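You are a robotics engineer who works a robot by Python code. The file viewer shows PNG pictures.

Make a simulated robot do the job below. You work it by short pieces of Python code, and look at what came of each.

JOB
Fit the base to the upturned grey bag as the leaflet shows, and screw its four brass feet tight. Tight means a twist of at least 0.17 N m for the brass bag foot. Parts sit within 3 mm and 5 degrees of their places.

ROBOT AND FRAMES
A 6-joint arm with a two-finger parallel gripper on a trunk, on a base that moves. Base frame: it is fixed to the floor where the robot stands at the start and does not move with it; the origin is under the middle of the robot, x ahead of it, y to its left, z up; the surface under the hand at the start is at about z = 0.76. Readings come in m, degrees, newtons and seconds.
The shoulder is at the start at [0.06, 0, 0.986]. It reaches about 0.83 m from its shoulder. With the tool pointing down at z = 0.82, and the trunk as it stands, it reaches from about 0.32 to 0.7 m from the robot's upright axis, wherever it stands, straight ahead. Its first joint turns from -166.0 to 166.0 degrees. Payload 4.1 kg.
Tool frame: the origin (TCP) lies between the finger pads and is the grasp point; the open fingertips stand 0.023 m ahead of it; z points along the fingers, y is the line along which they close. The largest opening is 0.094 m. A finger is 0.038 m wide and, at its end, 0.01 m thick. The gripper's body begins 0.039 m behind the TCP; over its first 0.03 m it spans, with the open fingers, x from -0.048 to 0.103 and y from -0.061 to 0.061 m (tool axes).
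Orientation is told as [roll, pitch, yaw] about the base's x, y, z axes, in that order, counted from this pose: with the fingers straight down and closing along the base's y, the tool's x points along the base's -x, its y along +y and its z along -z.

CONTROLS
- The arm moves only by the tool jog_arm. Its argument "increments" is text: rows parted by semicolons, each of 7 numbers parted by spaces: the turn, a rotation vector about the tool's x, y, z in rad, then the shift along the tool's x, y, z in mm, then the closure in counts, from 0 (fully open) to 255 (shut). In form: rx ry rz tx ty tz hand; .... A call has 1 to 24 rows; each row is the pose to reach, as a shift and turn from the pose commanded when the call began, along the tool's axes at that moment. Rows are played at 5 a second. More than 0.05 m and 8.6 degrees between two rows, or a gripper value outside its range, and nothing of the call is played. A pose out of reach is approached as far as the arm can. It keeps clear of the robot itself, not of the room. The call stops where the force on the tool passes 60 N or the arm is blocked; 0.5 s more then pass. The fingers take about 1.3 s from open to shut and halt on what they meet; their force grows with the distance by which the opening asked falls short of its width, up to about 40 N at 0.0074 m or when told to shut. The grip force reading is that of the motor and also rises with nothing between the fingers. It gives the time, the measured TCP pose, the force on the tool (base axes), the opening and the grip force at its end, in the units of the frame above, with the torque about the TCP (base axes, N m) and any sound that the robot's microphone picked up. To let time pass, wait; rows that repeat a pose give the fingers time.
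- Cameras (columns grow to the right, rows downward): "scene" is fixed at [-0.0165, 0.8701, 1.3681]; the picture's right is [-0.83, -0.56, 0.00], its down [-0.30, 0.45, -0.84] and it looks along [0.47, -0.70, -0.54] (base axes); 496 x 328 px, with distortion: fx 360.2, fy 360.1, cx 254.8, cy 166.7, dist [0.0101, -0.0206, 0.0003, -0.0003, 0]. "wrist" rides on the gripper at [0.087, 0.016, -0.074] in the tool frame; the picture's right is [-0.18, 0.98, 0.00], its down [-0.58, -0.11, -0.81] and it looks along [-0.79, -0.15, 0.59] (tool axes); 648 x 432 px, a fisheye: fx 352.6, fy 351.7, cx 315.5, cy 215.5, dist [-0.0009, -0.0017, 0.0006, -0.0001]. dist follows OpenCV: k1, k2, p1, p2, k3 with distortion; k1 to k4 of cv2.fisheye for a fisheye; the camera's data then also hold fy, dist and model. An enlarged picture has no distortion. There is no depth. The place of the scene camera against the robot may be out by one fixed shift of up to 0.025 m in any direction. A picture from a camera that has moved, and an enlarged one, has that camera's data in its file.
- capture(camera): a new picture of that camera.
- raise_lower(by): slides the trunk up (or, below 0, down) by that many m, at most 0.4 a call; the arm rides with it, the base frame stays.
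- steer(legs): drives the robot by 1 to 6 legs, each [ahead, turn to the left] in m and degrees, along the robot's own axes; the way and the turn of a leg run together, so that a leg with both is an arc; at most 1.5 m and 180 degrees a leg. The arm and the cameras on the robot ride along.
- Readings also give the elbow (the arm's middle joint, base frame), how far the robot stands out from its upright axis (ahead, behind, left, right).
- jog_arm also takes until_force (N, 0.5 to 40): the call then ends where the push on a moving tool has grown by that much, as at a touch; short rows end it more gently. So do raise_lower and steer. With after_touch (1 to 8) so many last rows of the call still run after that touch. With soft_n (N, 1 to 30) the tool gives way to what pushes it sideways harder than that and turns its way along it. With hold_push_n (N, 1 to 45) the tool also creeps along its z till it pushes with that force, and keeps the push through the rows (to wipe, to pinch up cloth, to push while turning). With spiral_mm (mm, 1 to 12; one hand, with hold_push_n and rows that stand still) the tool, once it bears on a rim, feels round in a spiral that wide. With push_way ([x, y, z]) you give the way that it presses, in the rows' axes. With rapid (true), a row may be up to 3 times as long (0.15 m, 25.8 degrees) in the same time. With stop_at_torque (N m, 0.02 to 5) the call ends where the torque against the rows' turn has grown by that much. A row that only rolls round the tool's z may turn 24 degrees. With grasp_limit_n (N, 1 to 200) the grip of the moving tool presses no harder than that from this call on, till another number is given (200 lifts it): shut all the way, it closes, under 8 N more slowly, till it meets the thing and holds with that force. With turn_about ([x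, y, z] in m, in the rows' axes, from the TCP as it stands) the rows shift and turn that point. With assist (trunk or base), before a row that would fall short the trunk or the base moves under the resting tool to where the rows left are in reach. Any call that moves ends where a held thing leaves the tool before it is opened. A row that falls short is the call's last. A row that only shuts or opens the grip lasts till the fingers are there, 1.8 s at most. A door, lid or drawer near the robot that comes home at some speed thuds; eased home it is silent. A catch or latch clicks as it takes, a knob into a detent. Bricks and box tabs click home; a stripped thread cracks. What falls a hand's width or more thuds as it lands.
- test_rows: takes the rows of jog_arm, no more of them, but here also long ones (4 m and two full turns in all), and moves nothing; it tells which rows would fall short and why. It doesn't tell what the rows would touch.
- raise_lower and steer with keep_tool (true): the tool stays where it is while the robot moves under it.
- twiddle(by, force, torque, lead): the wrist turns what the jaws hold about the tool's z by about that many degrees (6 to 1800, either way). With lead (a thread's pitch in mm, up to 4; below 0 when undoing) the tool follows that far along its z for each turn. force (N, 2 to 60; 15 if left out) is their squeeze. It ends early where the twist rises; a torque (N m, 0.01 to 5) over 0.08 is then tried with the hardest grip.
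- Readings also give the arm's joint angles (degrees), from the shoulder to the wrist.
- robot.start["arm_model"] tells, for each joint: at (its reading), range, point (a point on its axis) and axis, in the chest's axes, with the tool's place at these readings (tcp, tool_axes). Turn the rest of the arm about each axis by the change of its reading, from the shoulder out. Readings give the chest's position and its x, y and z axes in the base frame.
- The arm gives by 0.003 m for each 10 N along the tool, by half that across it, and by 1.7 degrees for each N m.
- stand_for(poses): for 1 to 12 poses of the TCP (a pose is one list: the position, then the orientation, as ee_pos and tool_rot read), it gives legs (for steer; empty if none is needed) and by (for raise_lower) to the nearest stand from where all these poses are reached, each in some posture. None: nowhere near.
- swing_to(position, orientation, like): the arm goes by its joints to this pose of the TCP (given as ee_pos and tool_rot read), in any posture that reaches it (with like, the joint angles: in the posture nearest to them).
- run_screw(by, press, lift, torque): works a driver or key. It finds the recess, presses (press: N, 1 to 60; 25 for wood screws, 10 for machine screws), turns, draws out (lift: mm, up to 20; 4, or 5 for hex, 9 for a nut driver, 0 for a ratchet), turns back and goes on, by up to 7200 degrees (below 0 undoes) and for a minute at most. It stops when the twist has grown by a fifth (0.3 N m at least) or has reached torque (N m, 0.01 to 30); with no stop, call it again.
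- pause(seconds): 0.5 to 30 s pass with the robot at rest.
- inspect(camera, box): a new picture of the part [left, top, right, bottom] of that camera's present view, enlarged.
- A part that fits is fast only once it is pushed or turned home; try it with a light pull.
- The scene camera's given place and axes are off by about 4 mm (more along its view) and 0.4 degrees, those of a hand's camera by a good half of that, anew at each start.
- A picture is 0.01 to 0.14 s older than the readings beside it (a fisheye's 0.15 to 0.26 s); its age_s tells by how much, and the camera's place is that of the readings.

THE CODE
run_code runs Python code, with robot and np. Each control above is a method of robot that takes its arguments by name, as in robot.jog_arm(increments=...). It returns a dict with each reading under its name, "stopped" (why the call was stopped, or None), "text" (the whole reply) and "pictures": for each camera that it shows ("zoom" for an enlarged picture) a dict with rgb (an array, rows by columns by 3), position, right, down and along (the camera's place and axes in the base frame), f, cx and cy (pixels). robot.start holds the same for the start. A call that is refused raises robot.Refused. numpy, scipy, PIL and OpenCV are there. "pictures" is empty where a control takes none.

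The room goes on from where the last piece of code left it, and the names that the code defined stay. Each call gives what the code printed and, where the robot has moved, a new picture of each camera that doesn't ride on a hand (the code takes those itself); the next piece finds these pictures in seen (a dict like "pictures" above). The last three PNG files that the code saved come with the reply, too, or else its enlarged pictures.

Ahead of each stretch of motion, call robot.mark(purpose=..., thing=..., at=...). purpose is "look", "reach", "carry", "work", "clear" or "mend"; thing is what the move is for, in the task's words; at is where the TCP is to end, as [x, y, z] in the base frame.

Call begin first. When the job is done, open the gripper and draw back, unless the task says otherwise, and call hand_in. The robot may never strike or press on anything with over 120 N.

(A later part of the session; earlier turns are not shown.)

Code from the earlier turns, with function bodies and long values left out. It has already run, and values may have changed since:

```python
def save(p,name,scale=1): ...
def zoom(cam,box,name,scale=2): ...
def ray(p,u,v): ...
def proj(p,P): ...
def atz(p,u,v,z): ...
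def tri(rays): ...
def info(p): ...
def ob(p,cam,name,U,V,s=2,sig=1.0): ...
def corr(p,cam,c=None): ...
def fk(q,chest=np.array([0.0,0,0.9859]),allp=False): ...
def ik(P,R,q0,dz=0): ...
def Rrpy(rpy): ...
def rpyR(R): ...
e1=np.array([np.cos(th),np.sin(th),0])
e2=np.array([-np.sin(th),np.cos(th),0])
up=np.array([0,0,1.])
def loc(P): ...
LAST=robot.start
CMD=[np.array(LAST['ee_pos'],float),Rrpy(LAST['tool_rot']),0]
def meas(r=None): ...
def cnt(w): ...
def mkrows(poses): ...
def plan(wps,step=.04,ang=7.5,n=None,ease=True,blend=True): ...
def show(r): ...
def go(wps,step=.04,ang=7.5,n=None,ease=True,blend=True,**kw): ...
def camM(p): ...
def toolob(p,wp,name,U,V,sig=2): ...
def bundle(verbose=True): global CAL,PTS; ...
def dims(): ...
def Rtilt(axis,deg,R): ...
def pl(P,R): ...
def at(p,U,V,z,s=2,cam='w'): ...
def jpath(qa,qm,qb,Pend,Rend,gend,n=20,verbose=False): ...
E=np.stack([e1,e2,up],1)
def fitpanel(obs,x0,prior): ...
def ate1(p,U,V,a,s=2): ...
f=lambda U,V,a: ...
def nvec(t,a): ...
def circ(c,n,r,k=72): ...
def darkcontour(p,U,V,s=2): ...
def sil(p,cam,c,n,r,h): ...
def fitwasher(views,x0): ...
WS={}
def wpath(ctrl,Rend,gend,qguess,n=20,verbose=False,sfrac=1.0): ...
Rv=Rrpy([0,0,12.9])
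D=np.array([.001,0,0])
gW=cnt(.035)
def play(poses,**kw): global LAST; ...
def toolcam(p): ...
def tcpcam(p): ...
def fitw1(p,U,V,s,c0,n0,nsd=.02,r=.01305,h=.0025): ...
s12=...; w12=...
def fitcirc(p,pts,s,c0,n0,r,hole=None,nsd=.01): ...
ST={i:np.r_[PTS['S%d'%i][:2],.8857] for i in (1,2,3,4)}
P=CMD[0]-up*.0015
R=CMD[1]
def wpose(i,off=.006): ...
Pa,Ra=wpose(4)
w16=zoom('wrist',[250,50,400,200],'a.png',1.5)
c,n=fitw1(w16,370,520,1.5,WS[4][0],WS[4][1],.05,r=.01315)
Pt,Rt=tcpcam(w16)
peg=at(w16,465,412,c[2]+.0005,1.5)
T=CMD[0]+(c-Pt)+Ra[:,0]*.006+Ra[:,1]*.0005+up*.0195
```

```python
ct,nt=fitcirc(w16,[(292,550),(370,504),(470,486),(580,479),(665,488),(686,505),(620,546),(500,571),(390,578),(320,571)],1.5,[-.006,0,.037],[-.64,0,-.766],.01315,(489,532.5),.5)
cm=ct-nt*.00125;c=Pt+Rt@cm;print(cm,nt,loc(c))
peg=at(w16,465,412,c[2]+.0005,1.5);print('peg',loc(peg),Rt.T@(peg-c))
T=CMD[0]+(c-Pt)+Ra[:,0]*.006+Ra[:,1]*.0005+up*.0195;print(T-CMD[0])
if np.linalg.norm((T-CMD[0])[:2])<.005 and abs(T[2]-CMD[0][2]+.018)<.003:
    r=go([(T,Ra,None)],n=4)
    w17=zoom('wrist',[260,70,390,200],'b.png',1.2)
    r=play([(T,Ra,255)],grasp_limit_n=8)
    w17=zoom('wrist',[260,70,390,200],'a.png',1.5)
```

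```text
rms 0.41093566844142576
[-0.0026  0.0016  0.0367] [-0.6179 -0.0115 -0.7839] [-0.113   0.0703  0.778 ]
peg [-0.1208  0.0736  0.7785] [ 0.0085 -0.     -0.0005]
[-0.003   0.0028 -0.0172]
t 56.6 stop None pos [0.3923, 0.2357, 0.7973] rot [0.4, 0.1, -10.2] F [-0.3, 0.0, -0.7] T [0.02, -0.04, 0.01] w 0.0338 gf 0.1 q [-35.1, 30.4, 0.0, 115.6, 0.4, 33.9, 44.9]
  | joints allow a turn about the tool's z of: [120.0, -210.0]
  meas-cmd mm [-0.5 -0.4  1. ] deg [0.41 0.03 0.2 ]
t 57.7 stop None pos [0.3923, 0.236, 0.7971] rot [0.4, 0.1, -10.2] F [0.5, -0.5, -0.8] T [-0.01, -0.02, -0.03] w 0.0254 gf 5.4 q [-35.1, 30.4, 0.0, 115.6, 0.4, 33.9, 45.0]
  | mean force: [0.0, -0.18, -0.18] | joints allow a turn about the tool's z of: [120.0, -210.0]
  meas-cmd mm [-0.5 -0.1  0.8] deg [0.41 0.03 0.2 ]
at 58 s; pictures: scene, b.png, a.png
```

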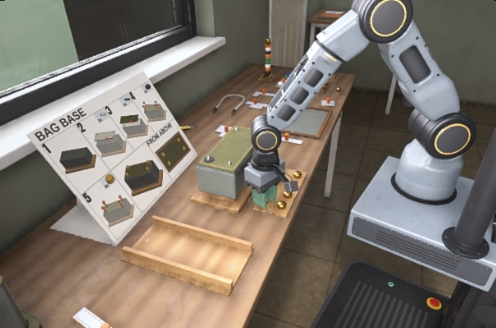

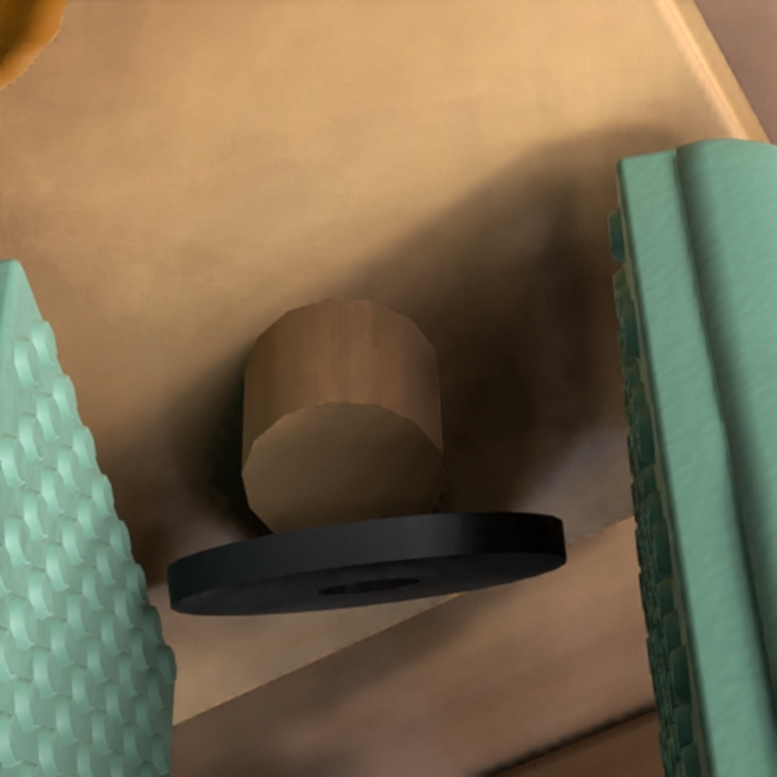

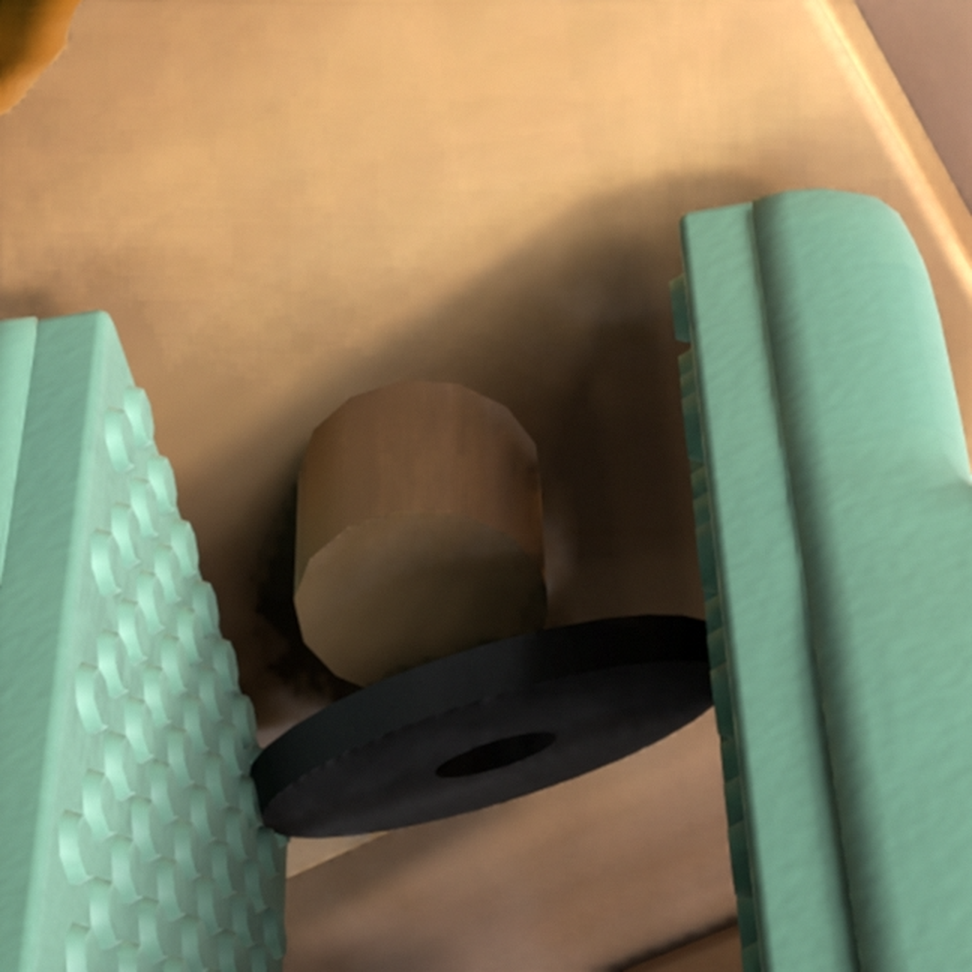

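```python
w17=zoom('wrist',[260,70,390,200],'a.png',1.5)
def bright(p,name,scale=1.5,g=.55):
    q=dict(p);q['rgb']=(255*(p['rgb']/255.)**g);save(q,name,scale)
bright(w17,'a.png')
```

```text
at 58 s; pictures: a.png
```

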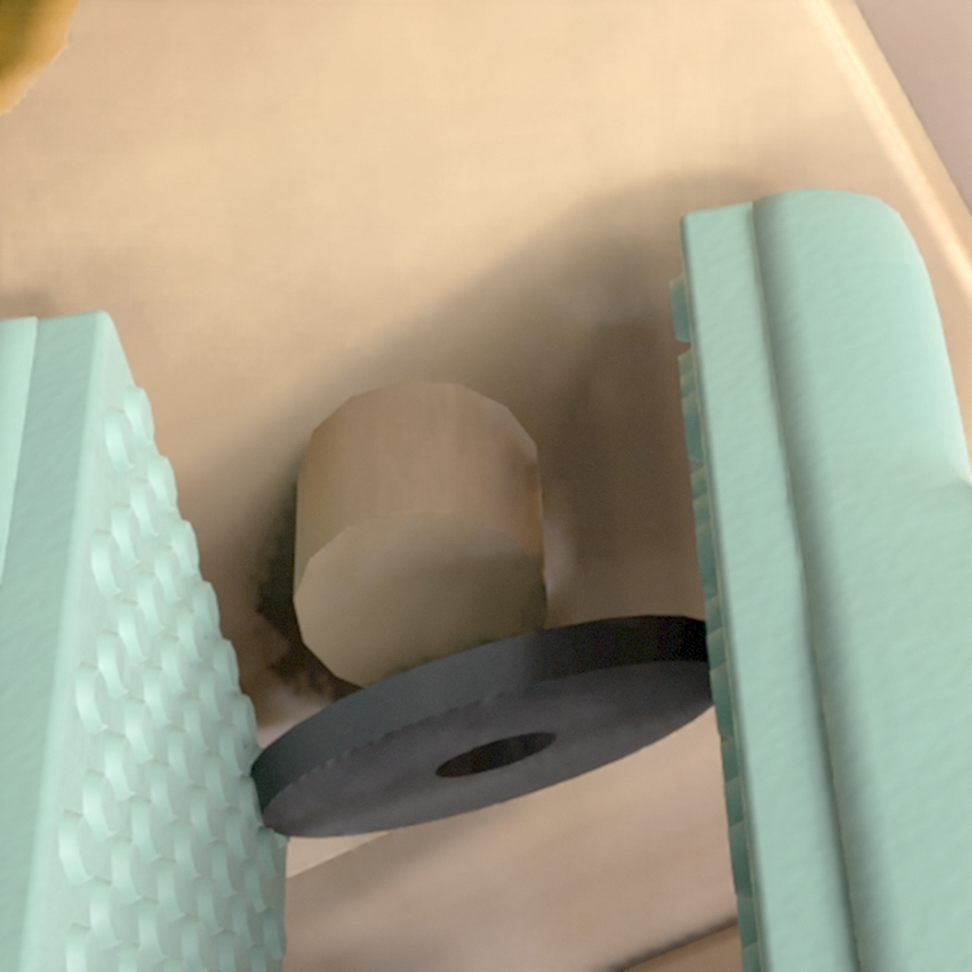

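```python
ct,nt=fitcirc(w17,[(264,815),(330,762),(420,720),(520,688),(620,665),(690,660),(712,708),(640,750),(520,795),(400,827),(310,837)],1.5,[-.006,0,.02],[-.55,.1,-.829],.01315,(496,754.5),.5)
cm=ct-nt*.00125;print(cm,nt)
pg,_=fitcirc(w17,[(295,600),(310,560),(345,530),(400,512),(455,513),(505,530),(540,565),(548,608),(305,645),(340,680)],1.5,[.002,0,.019],[0,0,-1.],.0065,None,.005);print('peg',pg)
Pt,Rt=tcpcam(w17);pg2=Rt.T@(at(w17,421,606,.7785,1.5)-Pt);print(pg2)
```

```text
rms 1.6632741458229354
[-0.008   0.0003  0.0192] [-0.8321  0.1469 -0.5345]
rms 0.6057707419706446
peg [ 0.0011 -0.0017  0.0189]
[ 0.0032 -0.0014  0.0168]
at 58 s; pictures: none, as the robot has not moved
```

```python
P=CMD[0].copy();R=CMD[1];dv=R@np.array([.0092,-.0018,0])
robot.mark(purpose='work',thing='washer',at=list(map(float,P+dv+up*.0015)))
r=play([(P+up*.003+dv*.1,R,255),(P+up*.006+dv*.5,R,255),(P+up*.006+dv*.9,R,255),(P+up*.004+dv,R,255),(P+up*.0025+dv,R,255),(P+up*.0012+dv,R,255),(P+up*.0005+dv,R,255)])
w17=zoom('wrist',[260,70,390,200],'a.png',1.5);bright(w17,'a.png')
```

```text
t 59.3 stop None pos [0.3847, 0.2362, 0.8014] rot [0.5, -0.2, -10.2] F [-1.1, 0.0, 6.4] T [0.03, -0.09, 0.01] w 0.0254 gf 6.1 q [-35.9, 28.8, 0.0, 117.3, 0.2, 33.5, 45.8]
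  | joints allow a turn about the tool's z of: [120.0, -210.0]
  meas-cmd mm [1.2 0.2 4.6] deg [ 0.46 -0.29  0.2 ]
at 59 s; pictures: scene, a.png
```

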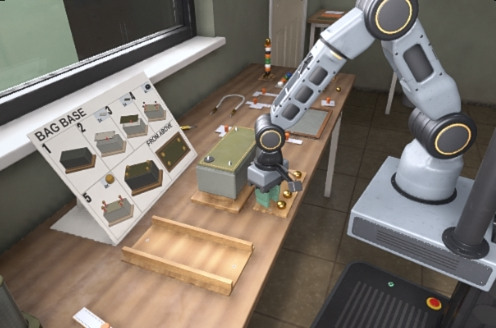

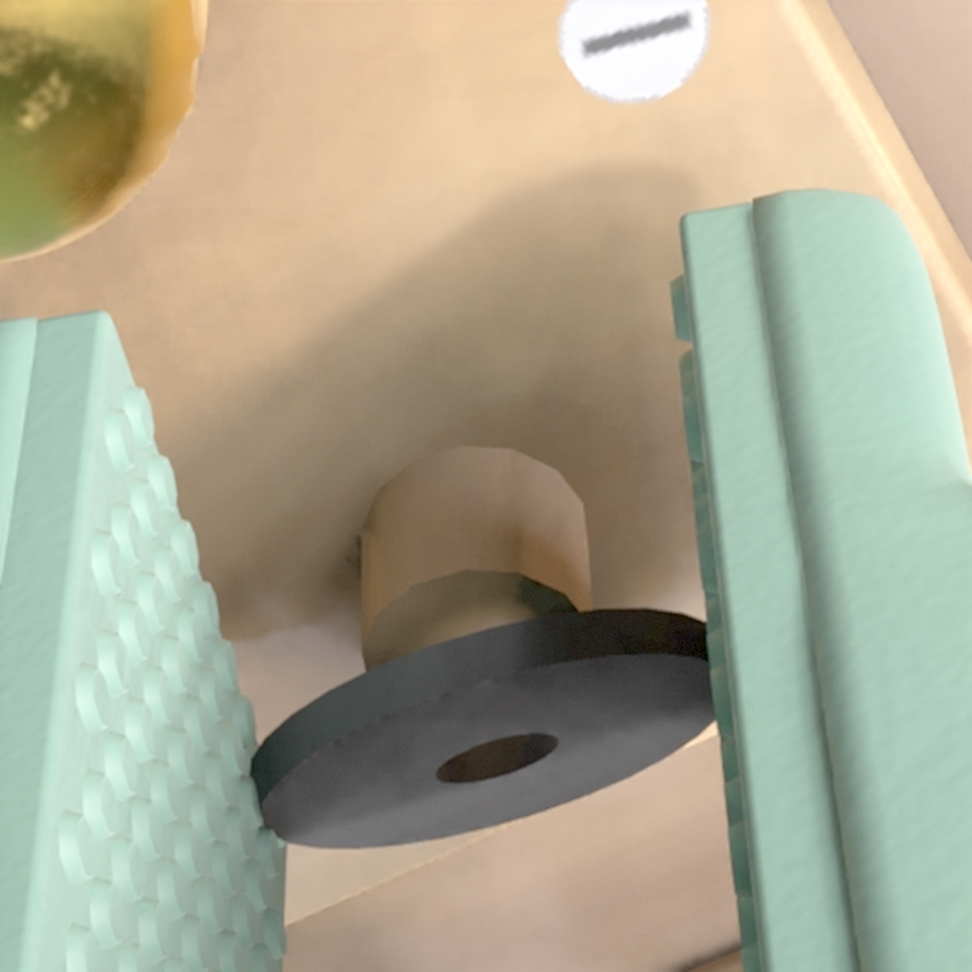

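```python
pg,_=fitcirc(w17,[(364,655),(378,615),(412,588),(460,571),(520,573),(570,596)],1.5,[-.004,0,.023],[0,0,-1.],.0064,None,.005);print('peg',pg)
P=CMD[0].copy();R=CMD[1];dv=R@np.array([.005,0,0])
r=play([(P+dv*.3,R,255),(P+dv*.6,R,255),(P+dv*.85,R,255),(P+dv,R,255)],grasp_limit_n=4)
w17=zoom('wrist',[260,70,390,200],'a.png',1.5);bright(w17,'a.png')
```

```text
rms 0.23638970895864367
peg [-0.0064  0.0003  0.0225]
t 60.8 stop stopped in row 4: the held thing left the tool; the commanded pose is now the measured one pos [0.3771, 0.2342, 0.7996] rot [0.3, 0.2, -10.1] F [0.2, 0.0, 0.1] T [0.01, 0.01, 0.02] w 0.0169 gf 0.1 q [-36.3, 28.8, 0.0, 118.3, 0.8, 32.9, 45.8]
  | joints allow a turn about the tool's z of: [120.0, -210.0]
  meas-cmd mm [0. 0. 0.] deg [0. 0. 0.]
at 61 s; pictures: scene, a.png
```

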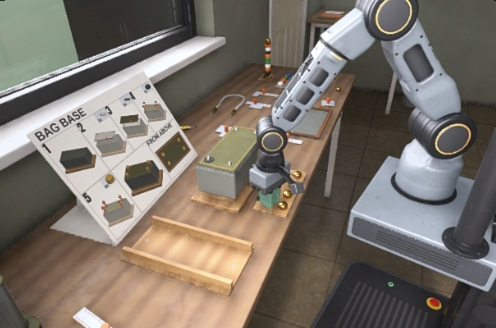

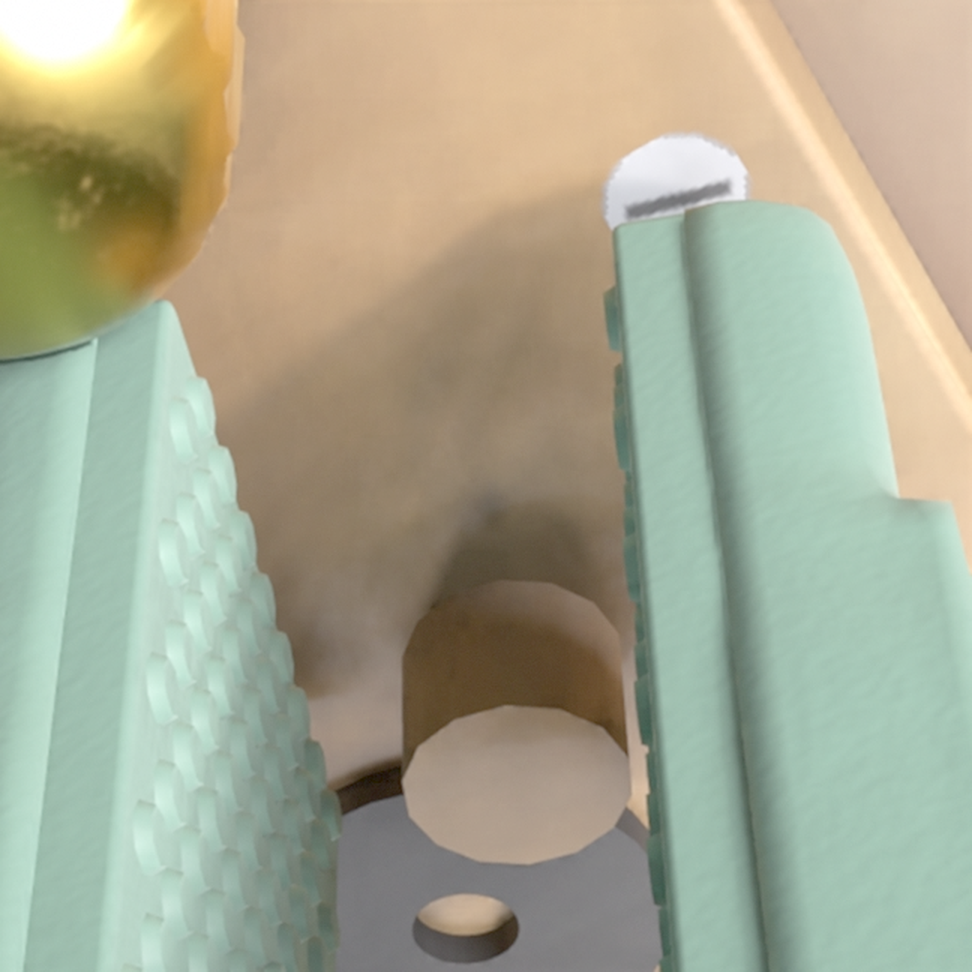

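```python
w18=zoom('wrist',[220,40,420,240],'a.png',2);bright(w18,'a.png',2,.75)
s18=zoom('scene',[245,162,315,216],'b.png')
print(LAST['text'])
```

```text
clock: 60.8
ee_pos: [0.3771, 0.2342, 0.7996]
tool_rot: [0.3, 0.2, -10.1]
ft_force: [0.2, 0.0, 0.1]
wrist_torque: [0.01, 0.01, 0.02]
gripper_width: 0.0169
grasp_force: 0.1
joint angles: [-36.3, 28.8, 0.0, 118.3, 0.8, 32.9, 45.8]
elbow: [0.2072, 0.108, 1.2387]
joints allow a turn about the tool's z of: [120.0, -210.0]
trunk travel left (down, up): [-0.412, 0.178]
robot x, y, heading: [-0.0018, 0.0, 0.0]
stands out: [0.436, 0.255, 0.299, 0.268]
chest position: [0.0004, -0.001, 0.9826]
chest axes: [[1.0, 0.0001, 0.0], [-0.0001, 1.0, -0.0001], [0.0, 0.0001, 1.0]]
stopped in row 4: the held thing left the tool; the commanded pose is now the measured one
at 61 s; pictures: a.png, b.png
```

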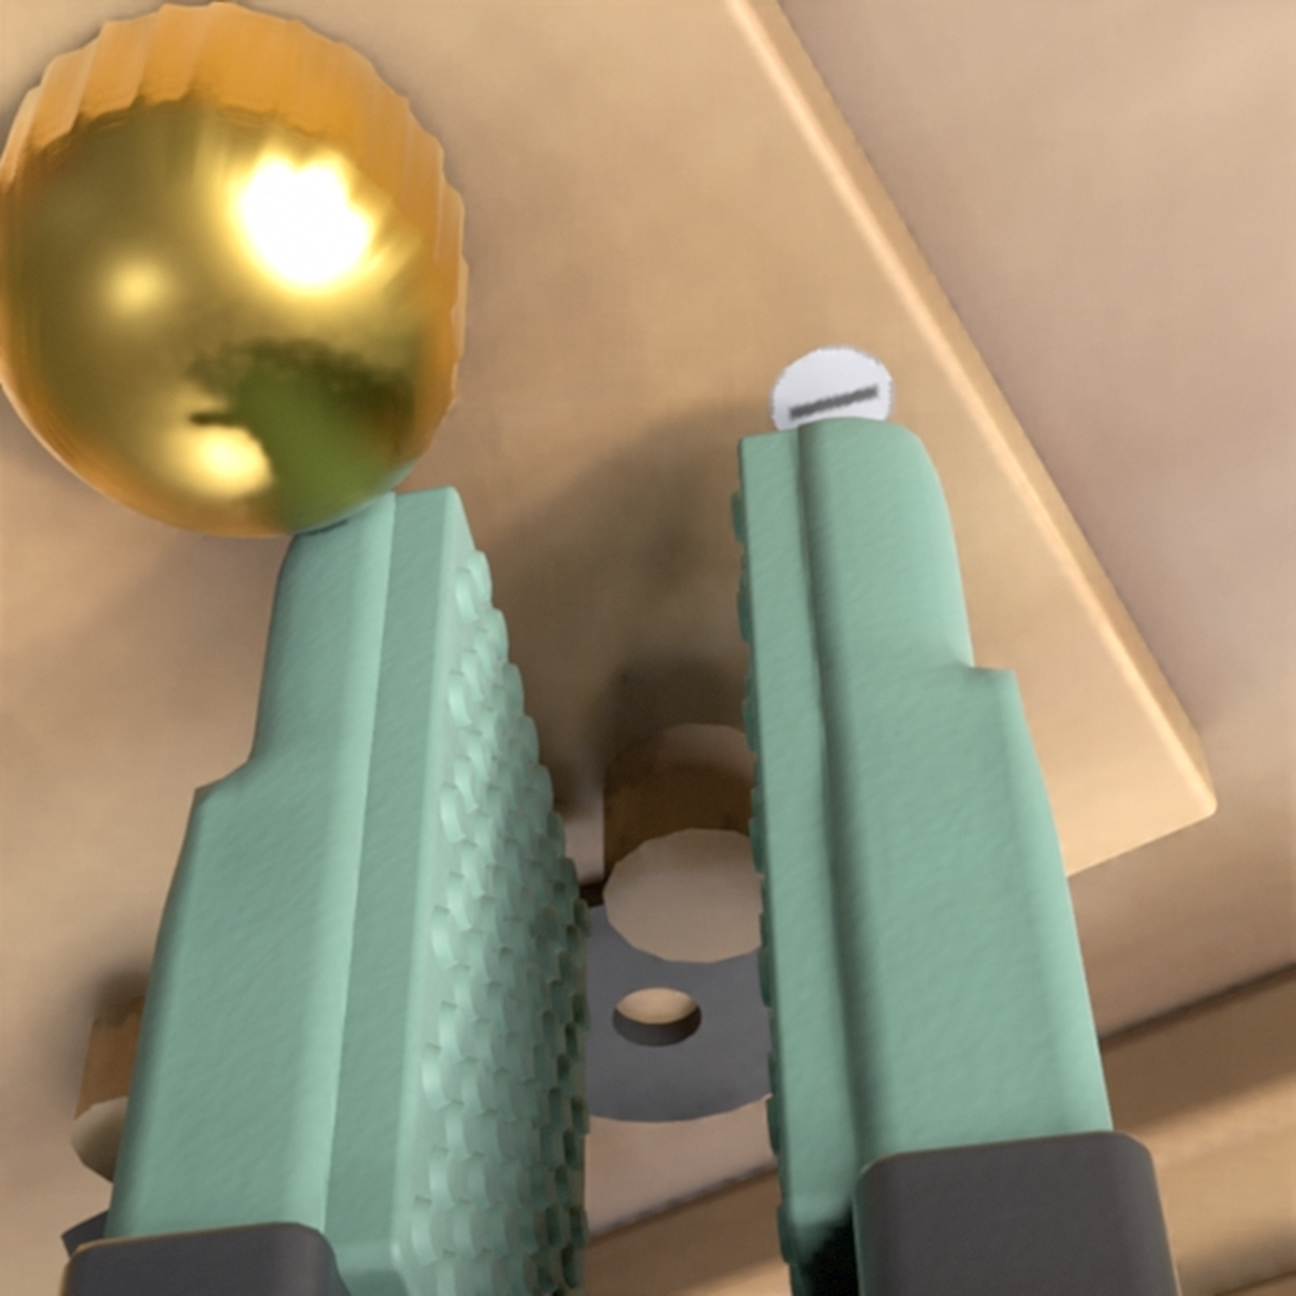

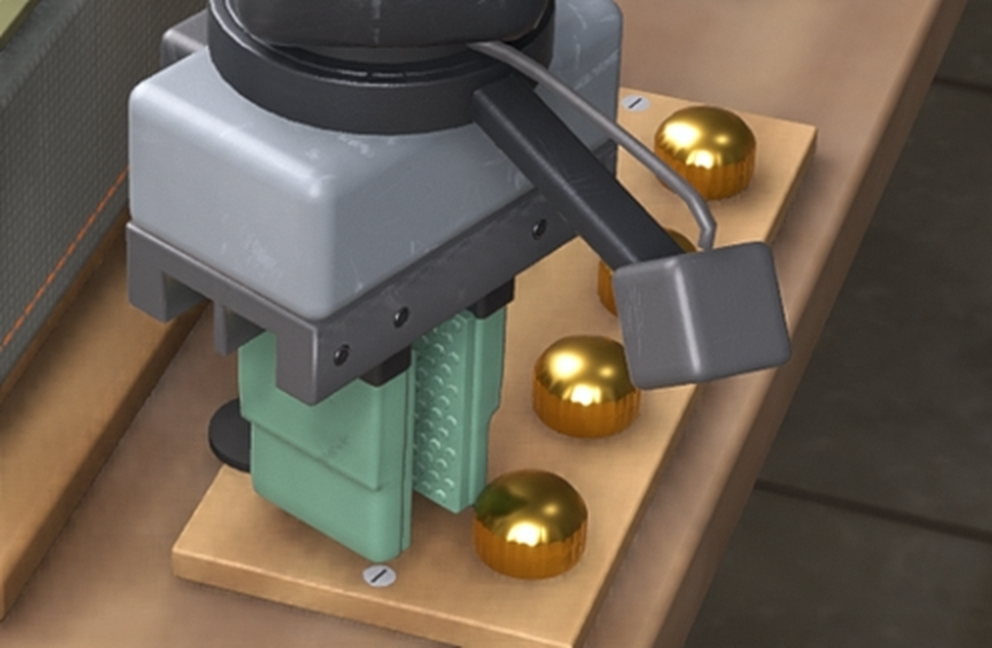

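```python
Pt,Rt=tcpcam(w18)
c=at(w18,657,1017,.7705);print(loc(c),'tray corner',loc(at(w18,1216,808,.768)),loc(PTS['TC2']),'screw',loc(at(w18,832,402,.7684)),loc(PTS['T2']),'peg',loc(at(w18,700,895,.778)),'tcp',loc(Pt))
print('scene edge',loc(at(s18,208,432,.7705,cam='s')))
```

```text
[-0.1051  0.0628  0.7705] tray corner [-0.0997  0.1059  0.768 ] [-0.097   0.1044  0.768 ] screw [-0.1431  0.099   0.7684] [-0.1412  0.0976  0.7684] peg [-0.1216  0.0766  0.778 ] tcp [-0.1337  0.0806  0.7975]
scene edge [-0.0906  0.0664  0.7705]
at 61 s; pictures: none, as the robot has not moved
```

```python
CMD[2]=cnt(.017)
Pa,Ra=wpose(3,.002)
robot.mark(purpose='reach',thing='washer',at=list(map(float,Pa)))
P=CMD[0].copy()
r=go([(np.r_[(P+e1*.005)[:2],.822],None,cnt(.02)),(Pa+up*.025+e2*.005,Ra,gW),(Pa+up*.008,Ra,gW)],step=.015)
w16=zoom('wrist',[260,60,390,190],'a.png',1.5);bright(w16,'a.png',1.5,.7)
s16=zoom('scene',[225,150,315,220],'b.png')
```

```text
t 63.1 stop None pos [0.4116, 0.1869, 0.8016] rot [-0.1, 0.0, 12.2] F [-1.1, 0.0, -0.7] T [-0.01, -0.01, 0.0] w 0.0348 gf 0.1 q [-28.1, 28.5, 0.0, 117.7, -0.2, 33.9, 16.0]
  | joints allow a turn about the tool's z of: [150.0, -180.0]
  meas-cmd mm [ 1.3  0.2 -2.9] deg [-0.1  -0.02 -0.21]
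at 63 s; pictures: scene, a.png, b.png
```

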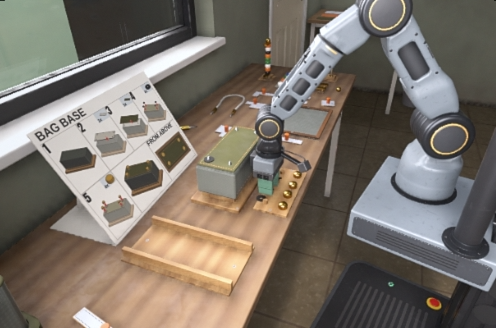

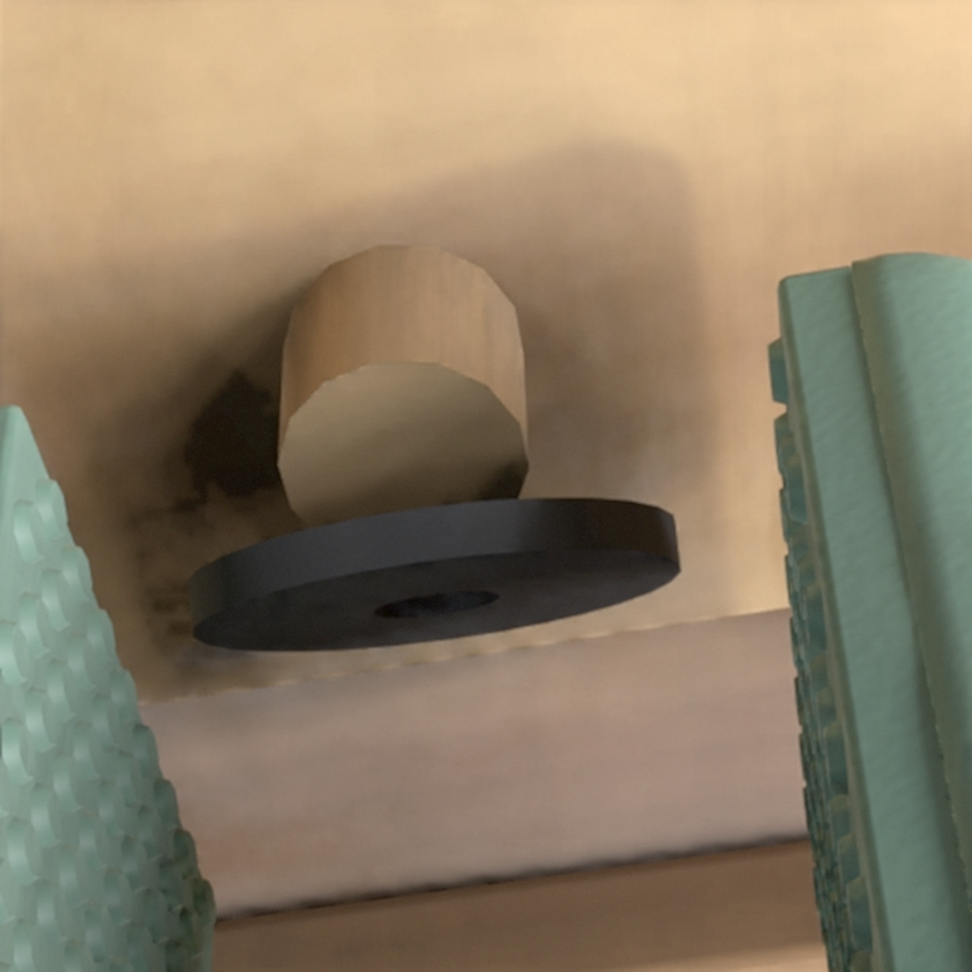

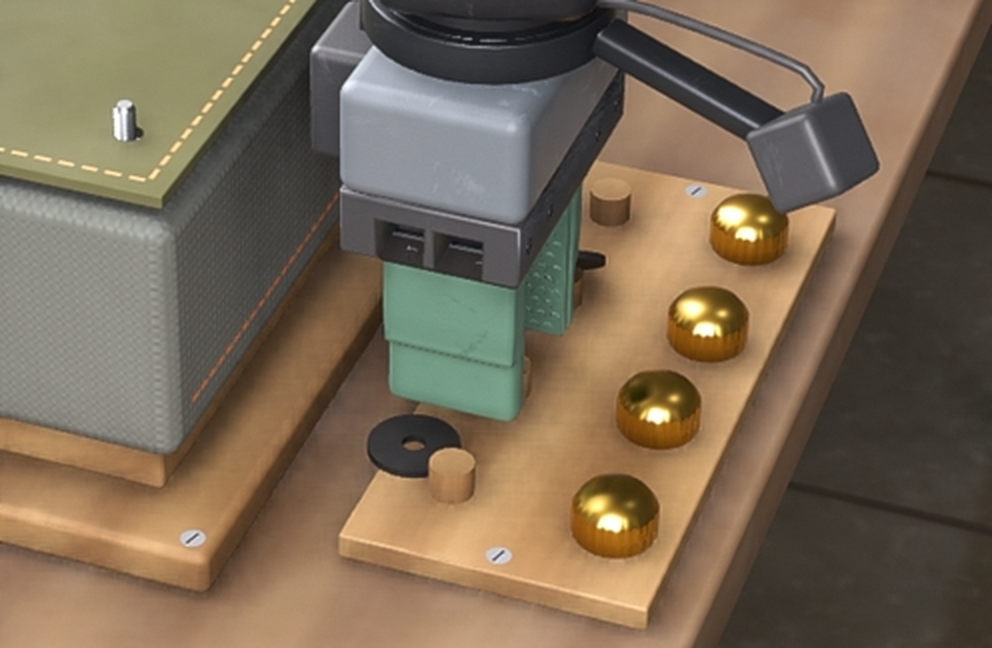

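```python
ct,nt=fitcirc(w16,[(193,632),(250,602),(360,572),(480,555),(590,550),(660,558),(679,570),(620,600),(500,628),(380,646),(260,650)],1.5,[-.001,0,.024],[-.64,0,-.768],.01315,(438,604),.1)
cm=ct-nt*.00125;print(cm,nt)
Pt,Rt=tcpcam(w16);print(loc(Pt+Rt@cm),loc(at(s16,414,445,.7705,cam='s')))
W4flat=at(s16,414,445,.7705,cam='s')
CMD[0]=CMD[0]+np.array([.001,0,-.002])
T=CMD[0]+CMD[1]@np.array([0,cm[1],cm[2]-.019])
r=go([(T,None,None)],n=3)
w17=zoom('wrist',[260,70,390,200],'a.png',1.5);bright(w17,'a.png',1.5,.7)
print(proj(corr(toolcam(w17),'w'),[cm[0]-.0008,0,.018])*1.5)
```

```text
rms 0.7593699424230578
[ 0.0005 -0.0012  0.0274] [-0.6497  0.0073 -0.7597]
[-0.1128  0.0246  0.7743] [-0.1033  0.0617  0.7705]
t 64.1 stop None pos [0.4114, 0.1869, 0.7934] rot [-0.1, 0.0, 12.2] F [-0.5, 0.3, 1.1] T [-0.03, -0.04, 0.0] w 0.0348 gf 0.2 q [-28.0, 29.7, 0.0, 117.6, -0.2, 32.7, 16.0]
  | joints allow a turn about the tool's z of: [150.0, -180.0]
  meas-cmd mm [-0.1  1.3 -0.7] deg [-0.1  -0.02 -0.21]
[[459.3113 637.1645]]
at 64 s; pictures: scene, a.png
```

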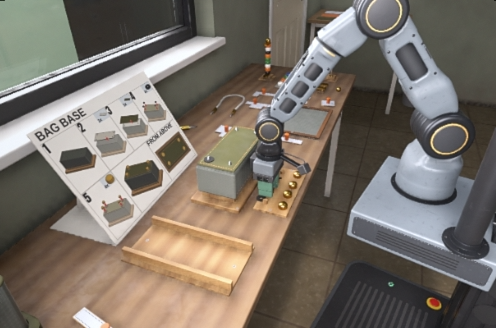

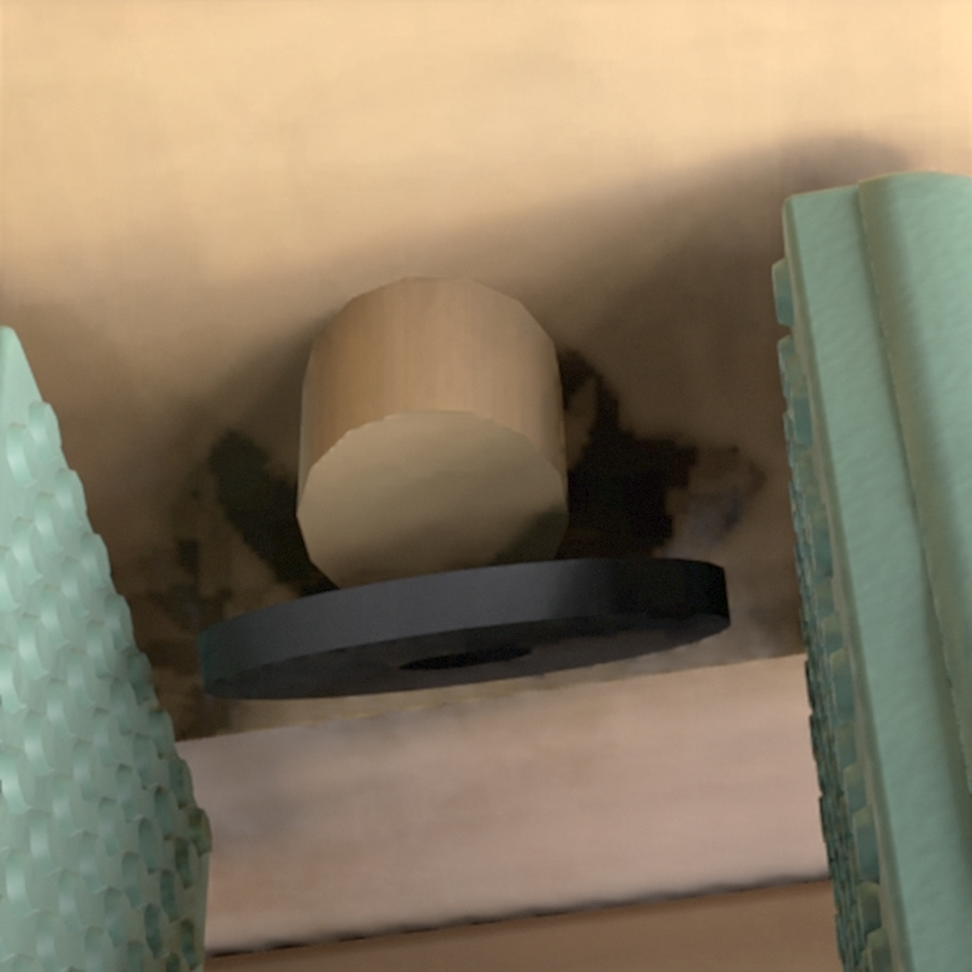

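```python
T=CMD[0]+up*.0028
r=play([(T,CMD[1],gW),(T,CMD[1],255)],grasp_limit_n=10)
w17=zoom('wrist',[260,70,390,200],'a.png',1.5);bright(w17,'a.png',1.5,.7)
s16=zoom('scene',[245,162,315,216],'b.png')
```

```text
t 65.4 stop None pos [0.4109, 0.1865, 0.7971] rot [-0.2, 0.1, 12.2] F [0.5, 0.7, 0.1] T [-0.02, 0.03, 0.0] w 0.0261 gf 10.3 q [-28.1, 29.2, 0.0, 117.9, -0.3, 33.1, 16.1]
  | joints allow a turn about the tool's z of: [150.0, -180.0]
  meas-cmd mm [-0.6  0.9  0.2] deg [-0.22  0.06 -0.21]
at 65 s; pictures: scene, a.png, b.png
```

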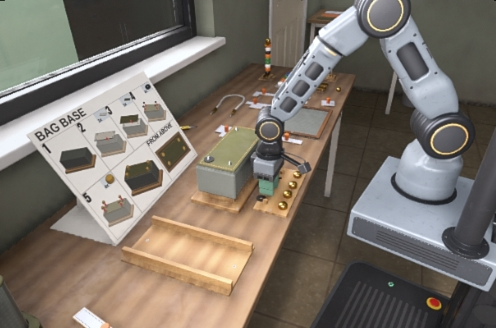

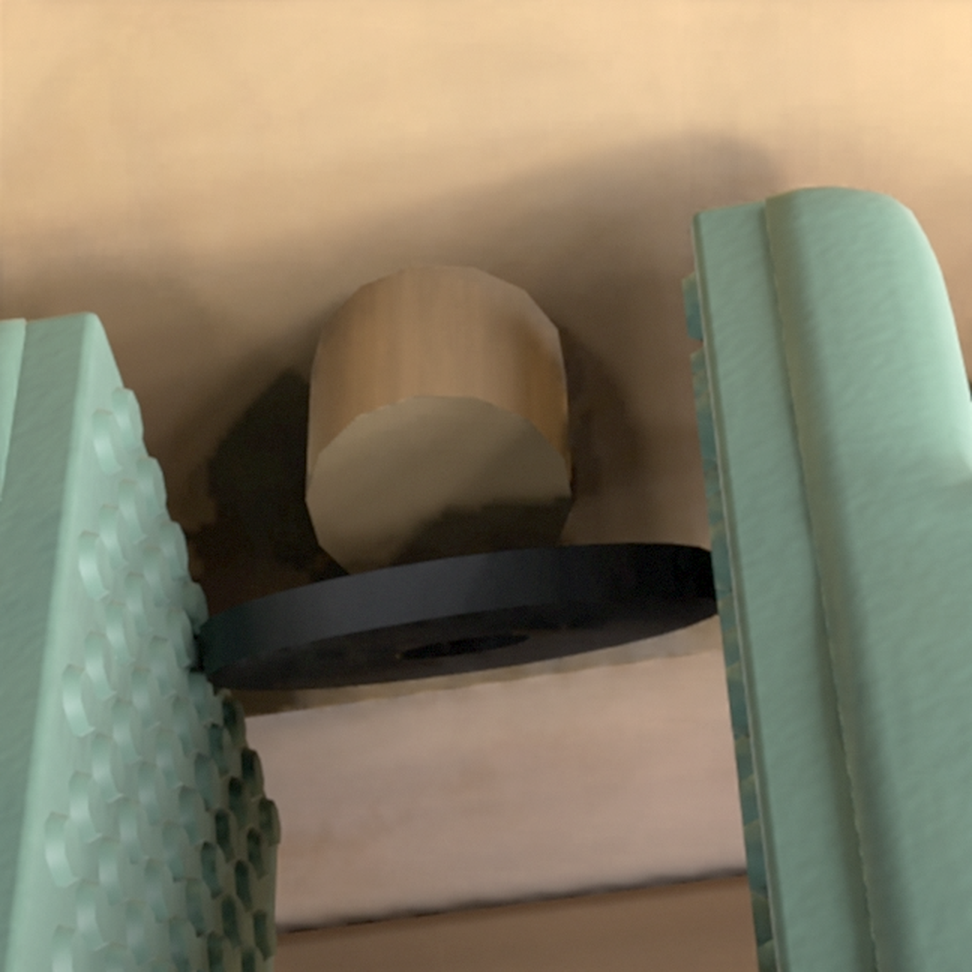

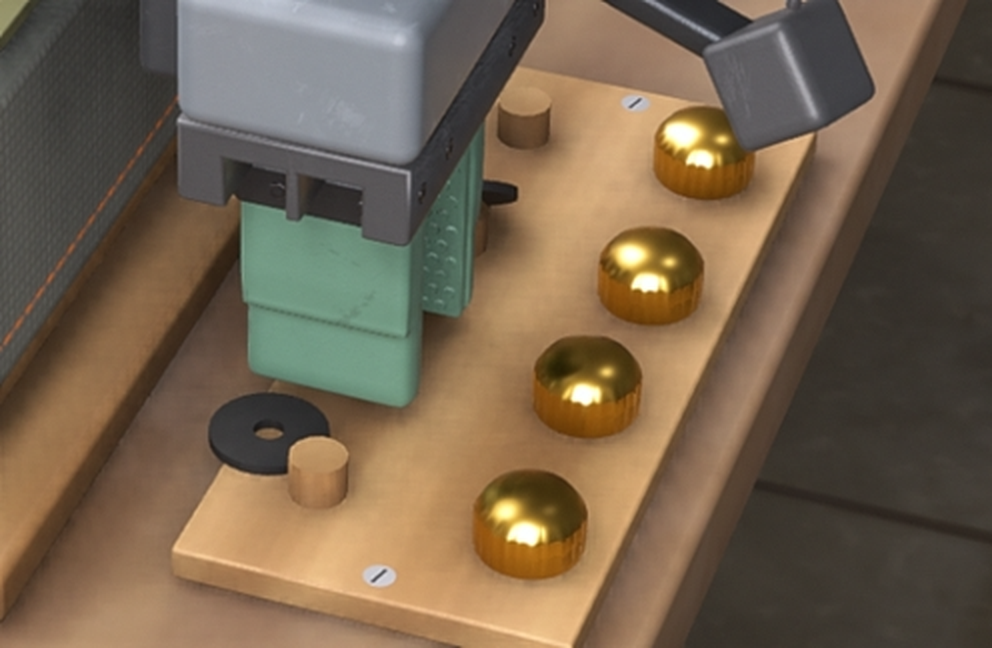

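```python
P=CMD[0].copy()
T=np.r_[(ST[4]-e2*.033-D)[:2],.909]
robot.mark(purpose='carry',thing='washer',at=list(map(float,np.r_[ST[4][:2],.9])))
r=go([(P+up*.03,None,255),(np.r_[(P+e1*.003)[:2],.925],Rv,255),(T+up*.014-e1*.01,Rv,255),(T,Rv,255)],step=.028)
r=play([(T-up*d,Rv,255) for d in (.003,.0055,.0075,.009,.0105,.012,.013)],until_force=9)
w17=zoom('wrist',[260,70,390,200],'a.png',1.5);bright(w17,'a.png',1.5,.7)
s16=zoom('scene',[205,135,265,175],'b.png')
```

```text
t 67.9 stop None pos [0.483, 0.2395, 0.9088] rot [-0.2, 0.1, 12.7] F [-0.4, 0.8, -0.2] T [-0.01, -0.02, -0.01] w 0.0261 gf 10.8 q [-29.5, 29.0, 0.0, 93.5, -0.2, 57.5, 16.8]
  | joints allow a turn about the tool's z of: [150.0, -190.0]
  meas-cmd mm [-1.6  3.3 -0.2] deg [-0.22  0.05 -0.2 ]
t 70.1 stop stopped in row 7: the force on the tool changed by as much as was asked; the commanded pose now lies on the row's line, as far along as the tool got pos [0.4838, 0.237, 0.9003] rot [-0.1, 0.1, 12.7] F [0.1, -0.8, 0.7] T [0.01, 0.05, -0.02] w 0.026 gf 10.3 q [-29.2, 29.7, 0.0, 94.2, -0.1, 56.1, 16.6]
  | joints allow a turn about the tool's z of: [150.0, -180.0]
  meas-cmd mm [0. 0. 0.] deg [0. 0. 0.]
at 70 s; pictures: scene, a.png, b.png
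```

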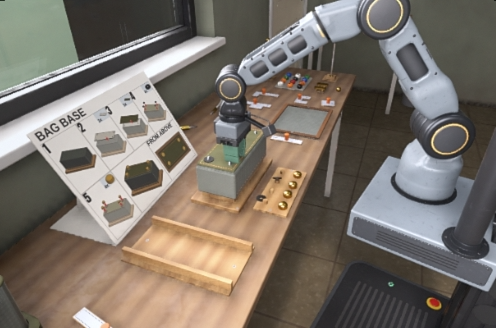

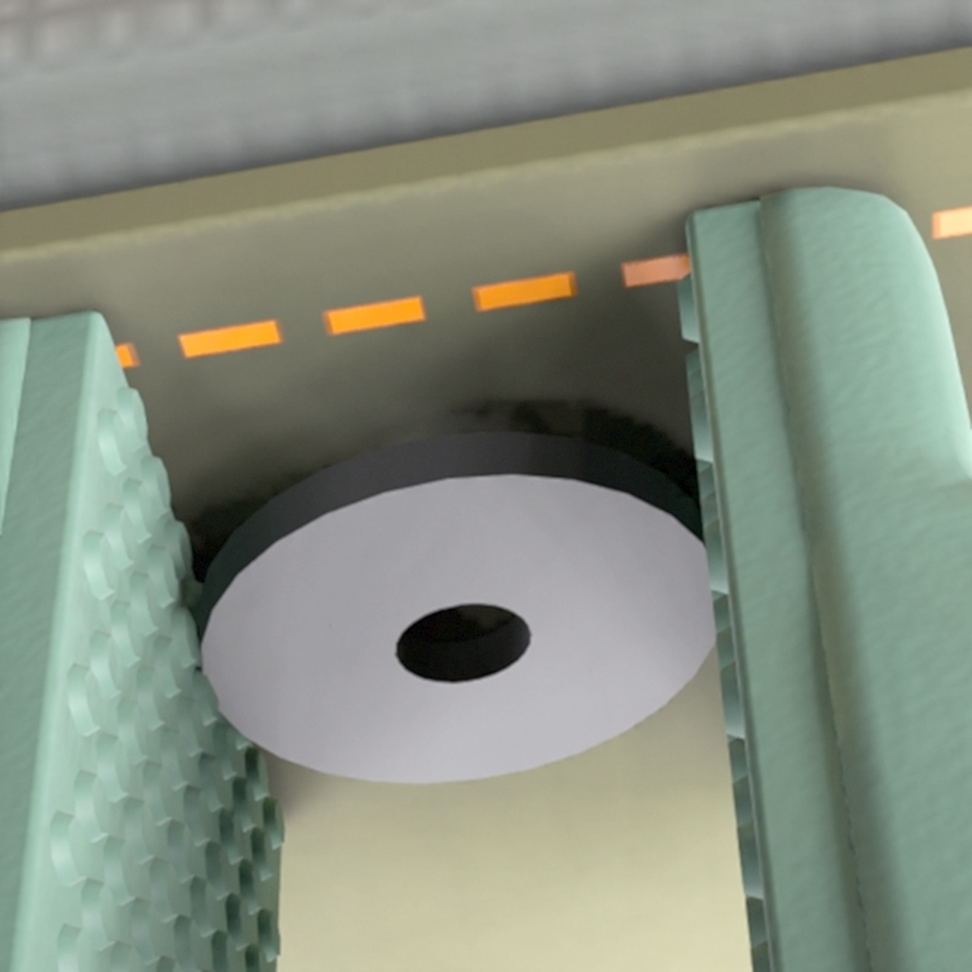

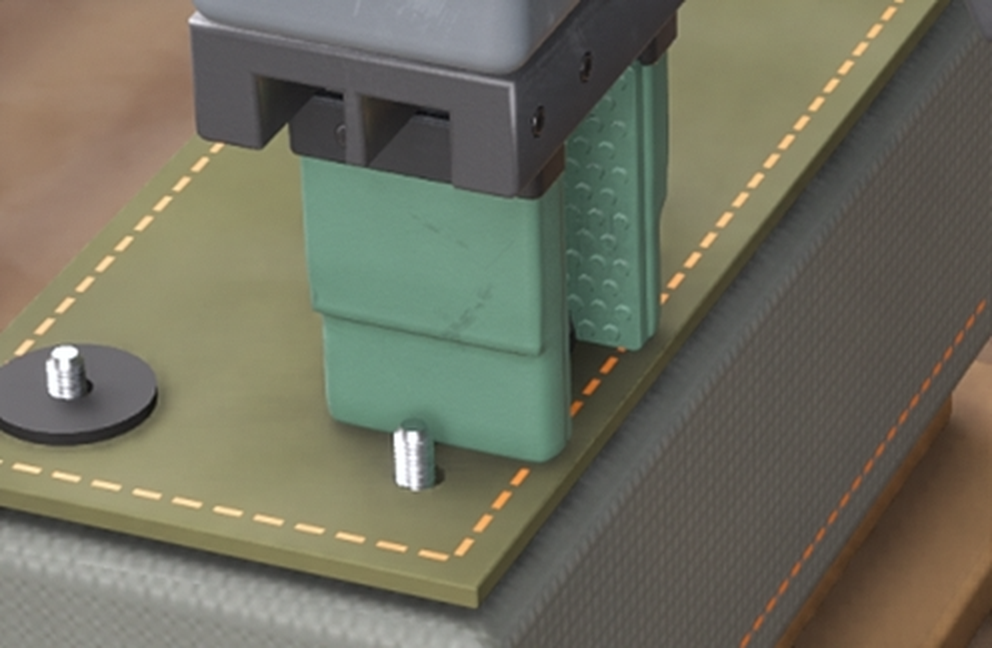

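```python
ct,nt=fitcirc(w17,[(202,645),(238,572),(330,508),(450,478),(560,478),(665,513),(712,645),(655,710),(550,762),(430,783),(320,773),(235,728)],1.5,[0,0,.0175],[-.22,0,-.975],.01315,(463.5,643),.2);print(ct,nt,np.degrees(np.arcsin(nt[:2])))
cb=ct-nt*.0025
Rp=Rtilt(e2,-7,Rv);print(Rp@nt@E)
P=CMD[0].copy();T=ST[4]+up*.004-Rp@cb-D
r=go([(P+up*.018+e2*.002,Rtilt(e2,-3,Rv),255),(T+up*.008,Rp,255),(T,Rp,255)],step=.009)
w18=zoom('wrist',[230,60,450,260],'a.png',2);bright(w18,'a.png',2,.8)
s16=zoom('scene',[205,135,265,175],'b.png')
```

```text
rms 0.5772974514261534
[0.0006 0.0003 0.0165] [-0.2132  0.0693 -0.9741] [-12.3098   3.9714]
[0.0929 0.0693 0.9928]
t 72.0 stop None pos [0.4777, 0.2684, 0.9083] rot [0.4, -7.0, 13.1] F [0.3, -0.4, 0.3] T [-0.02, -0.02, 0.0] w 0.026 gf 10.6 q [-33.4, 27.4, 0.0, 96.6, -2.7, 49.4, 21.9]
  | joints allow a turn about the tool's z of: [150.0, -190.0]
  meas-cmd mm [ 1.6  0.3 -0.4] deg [0.39 0.09 0.25]
at 72 s; pictures: scene, a.png, b.png
```

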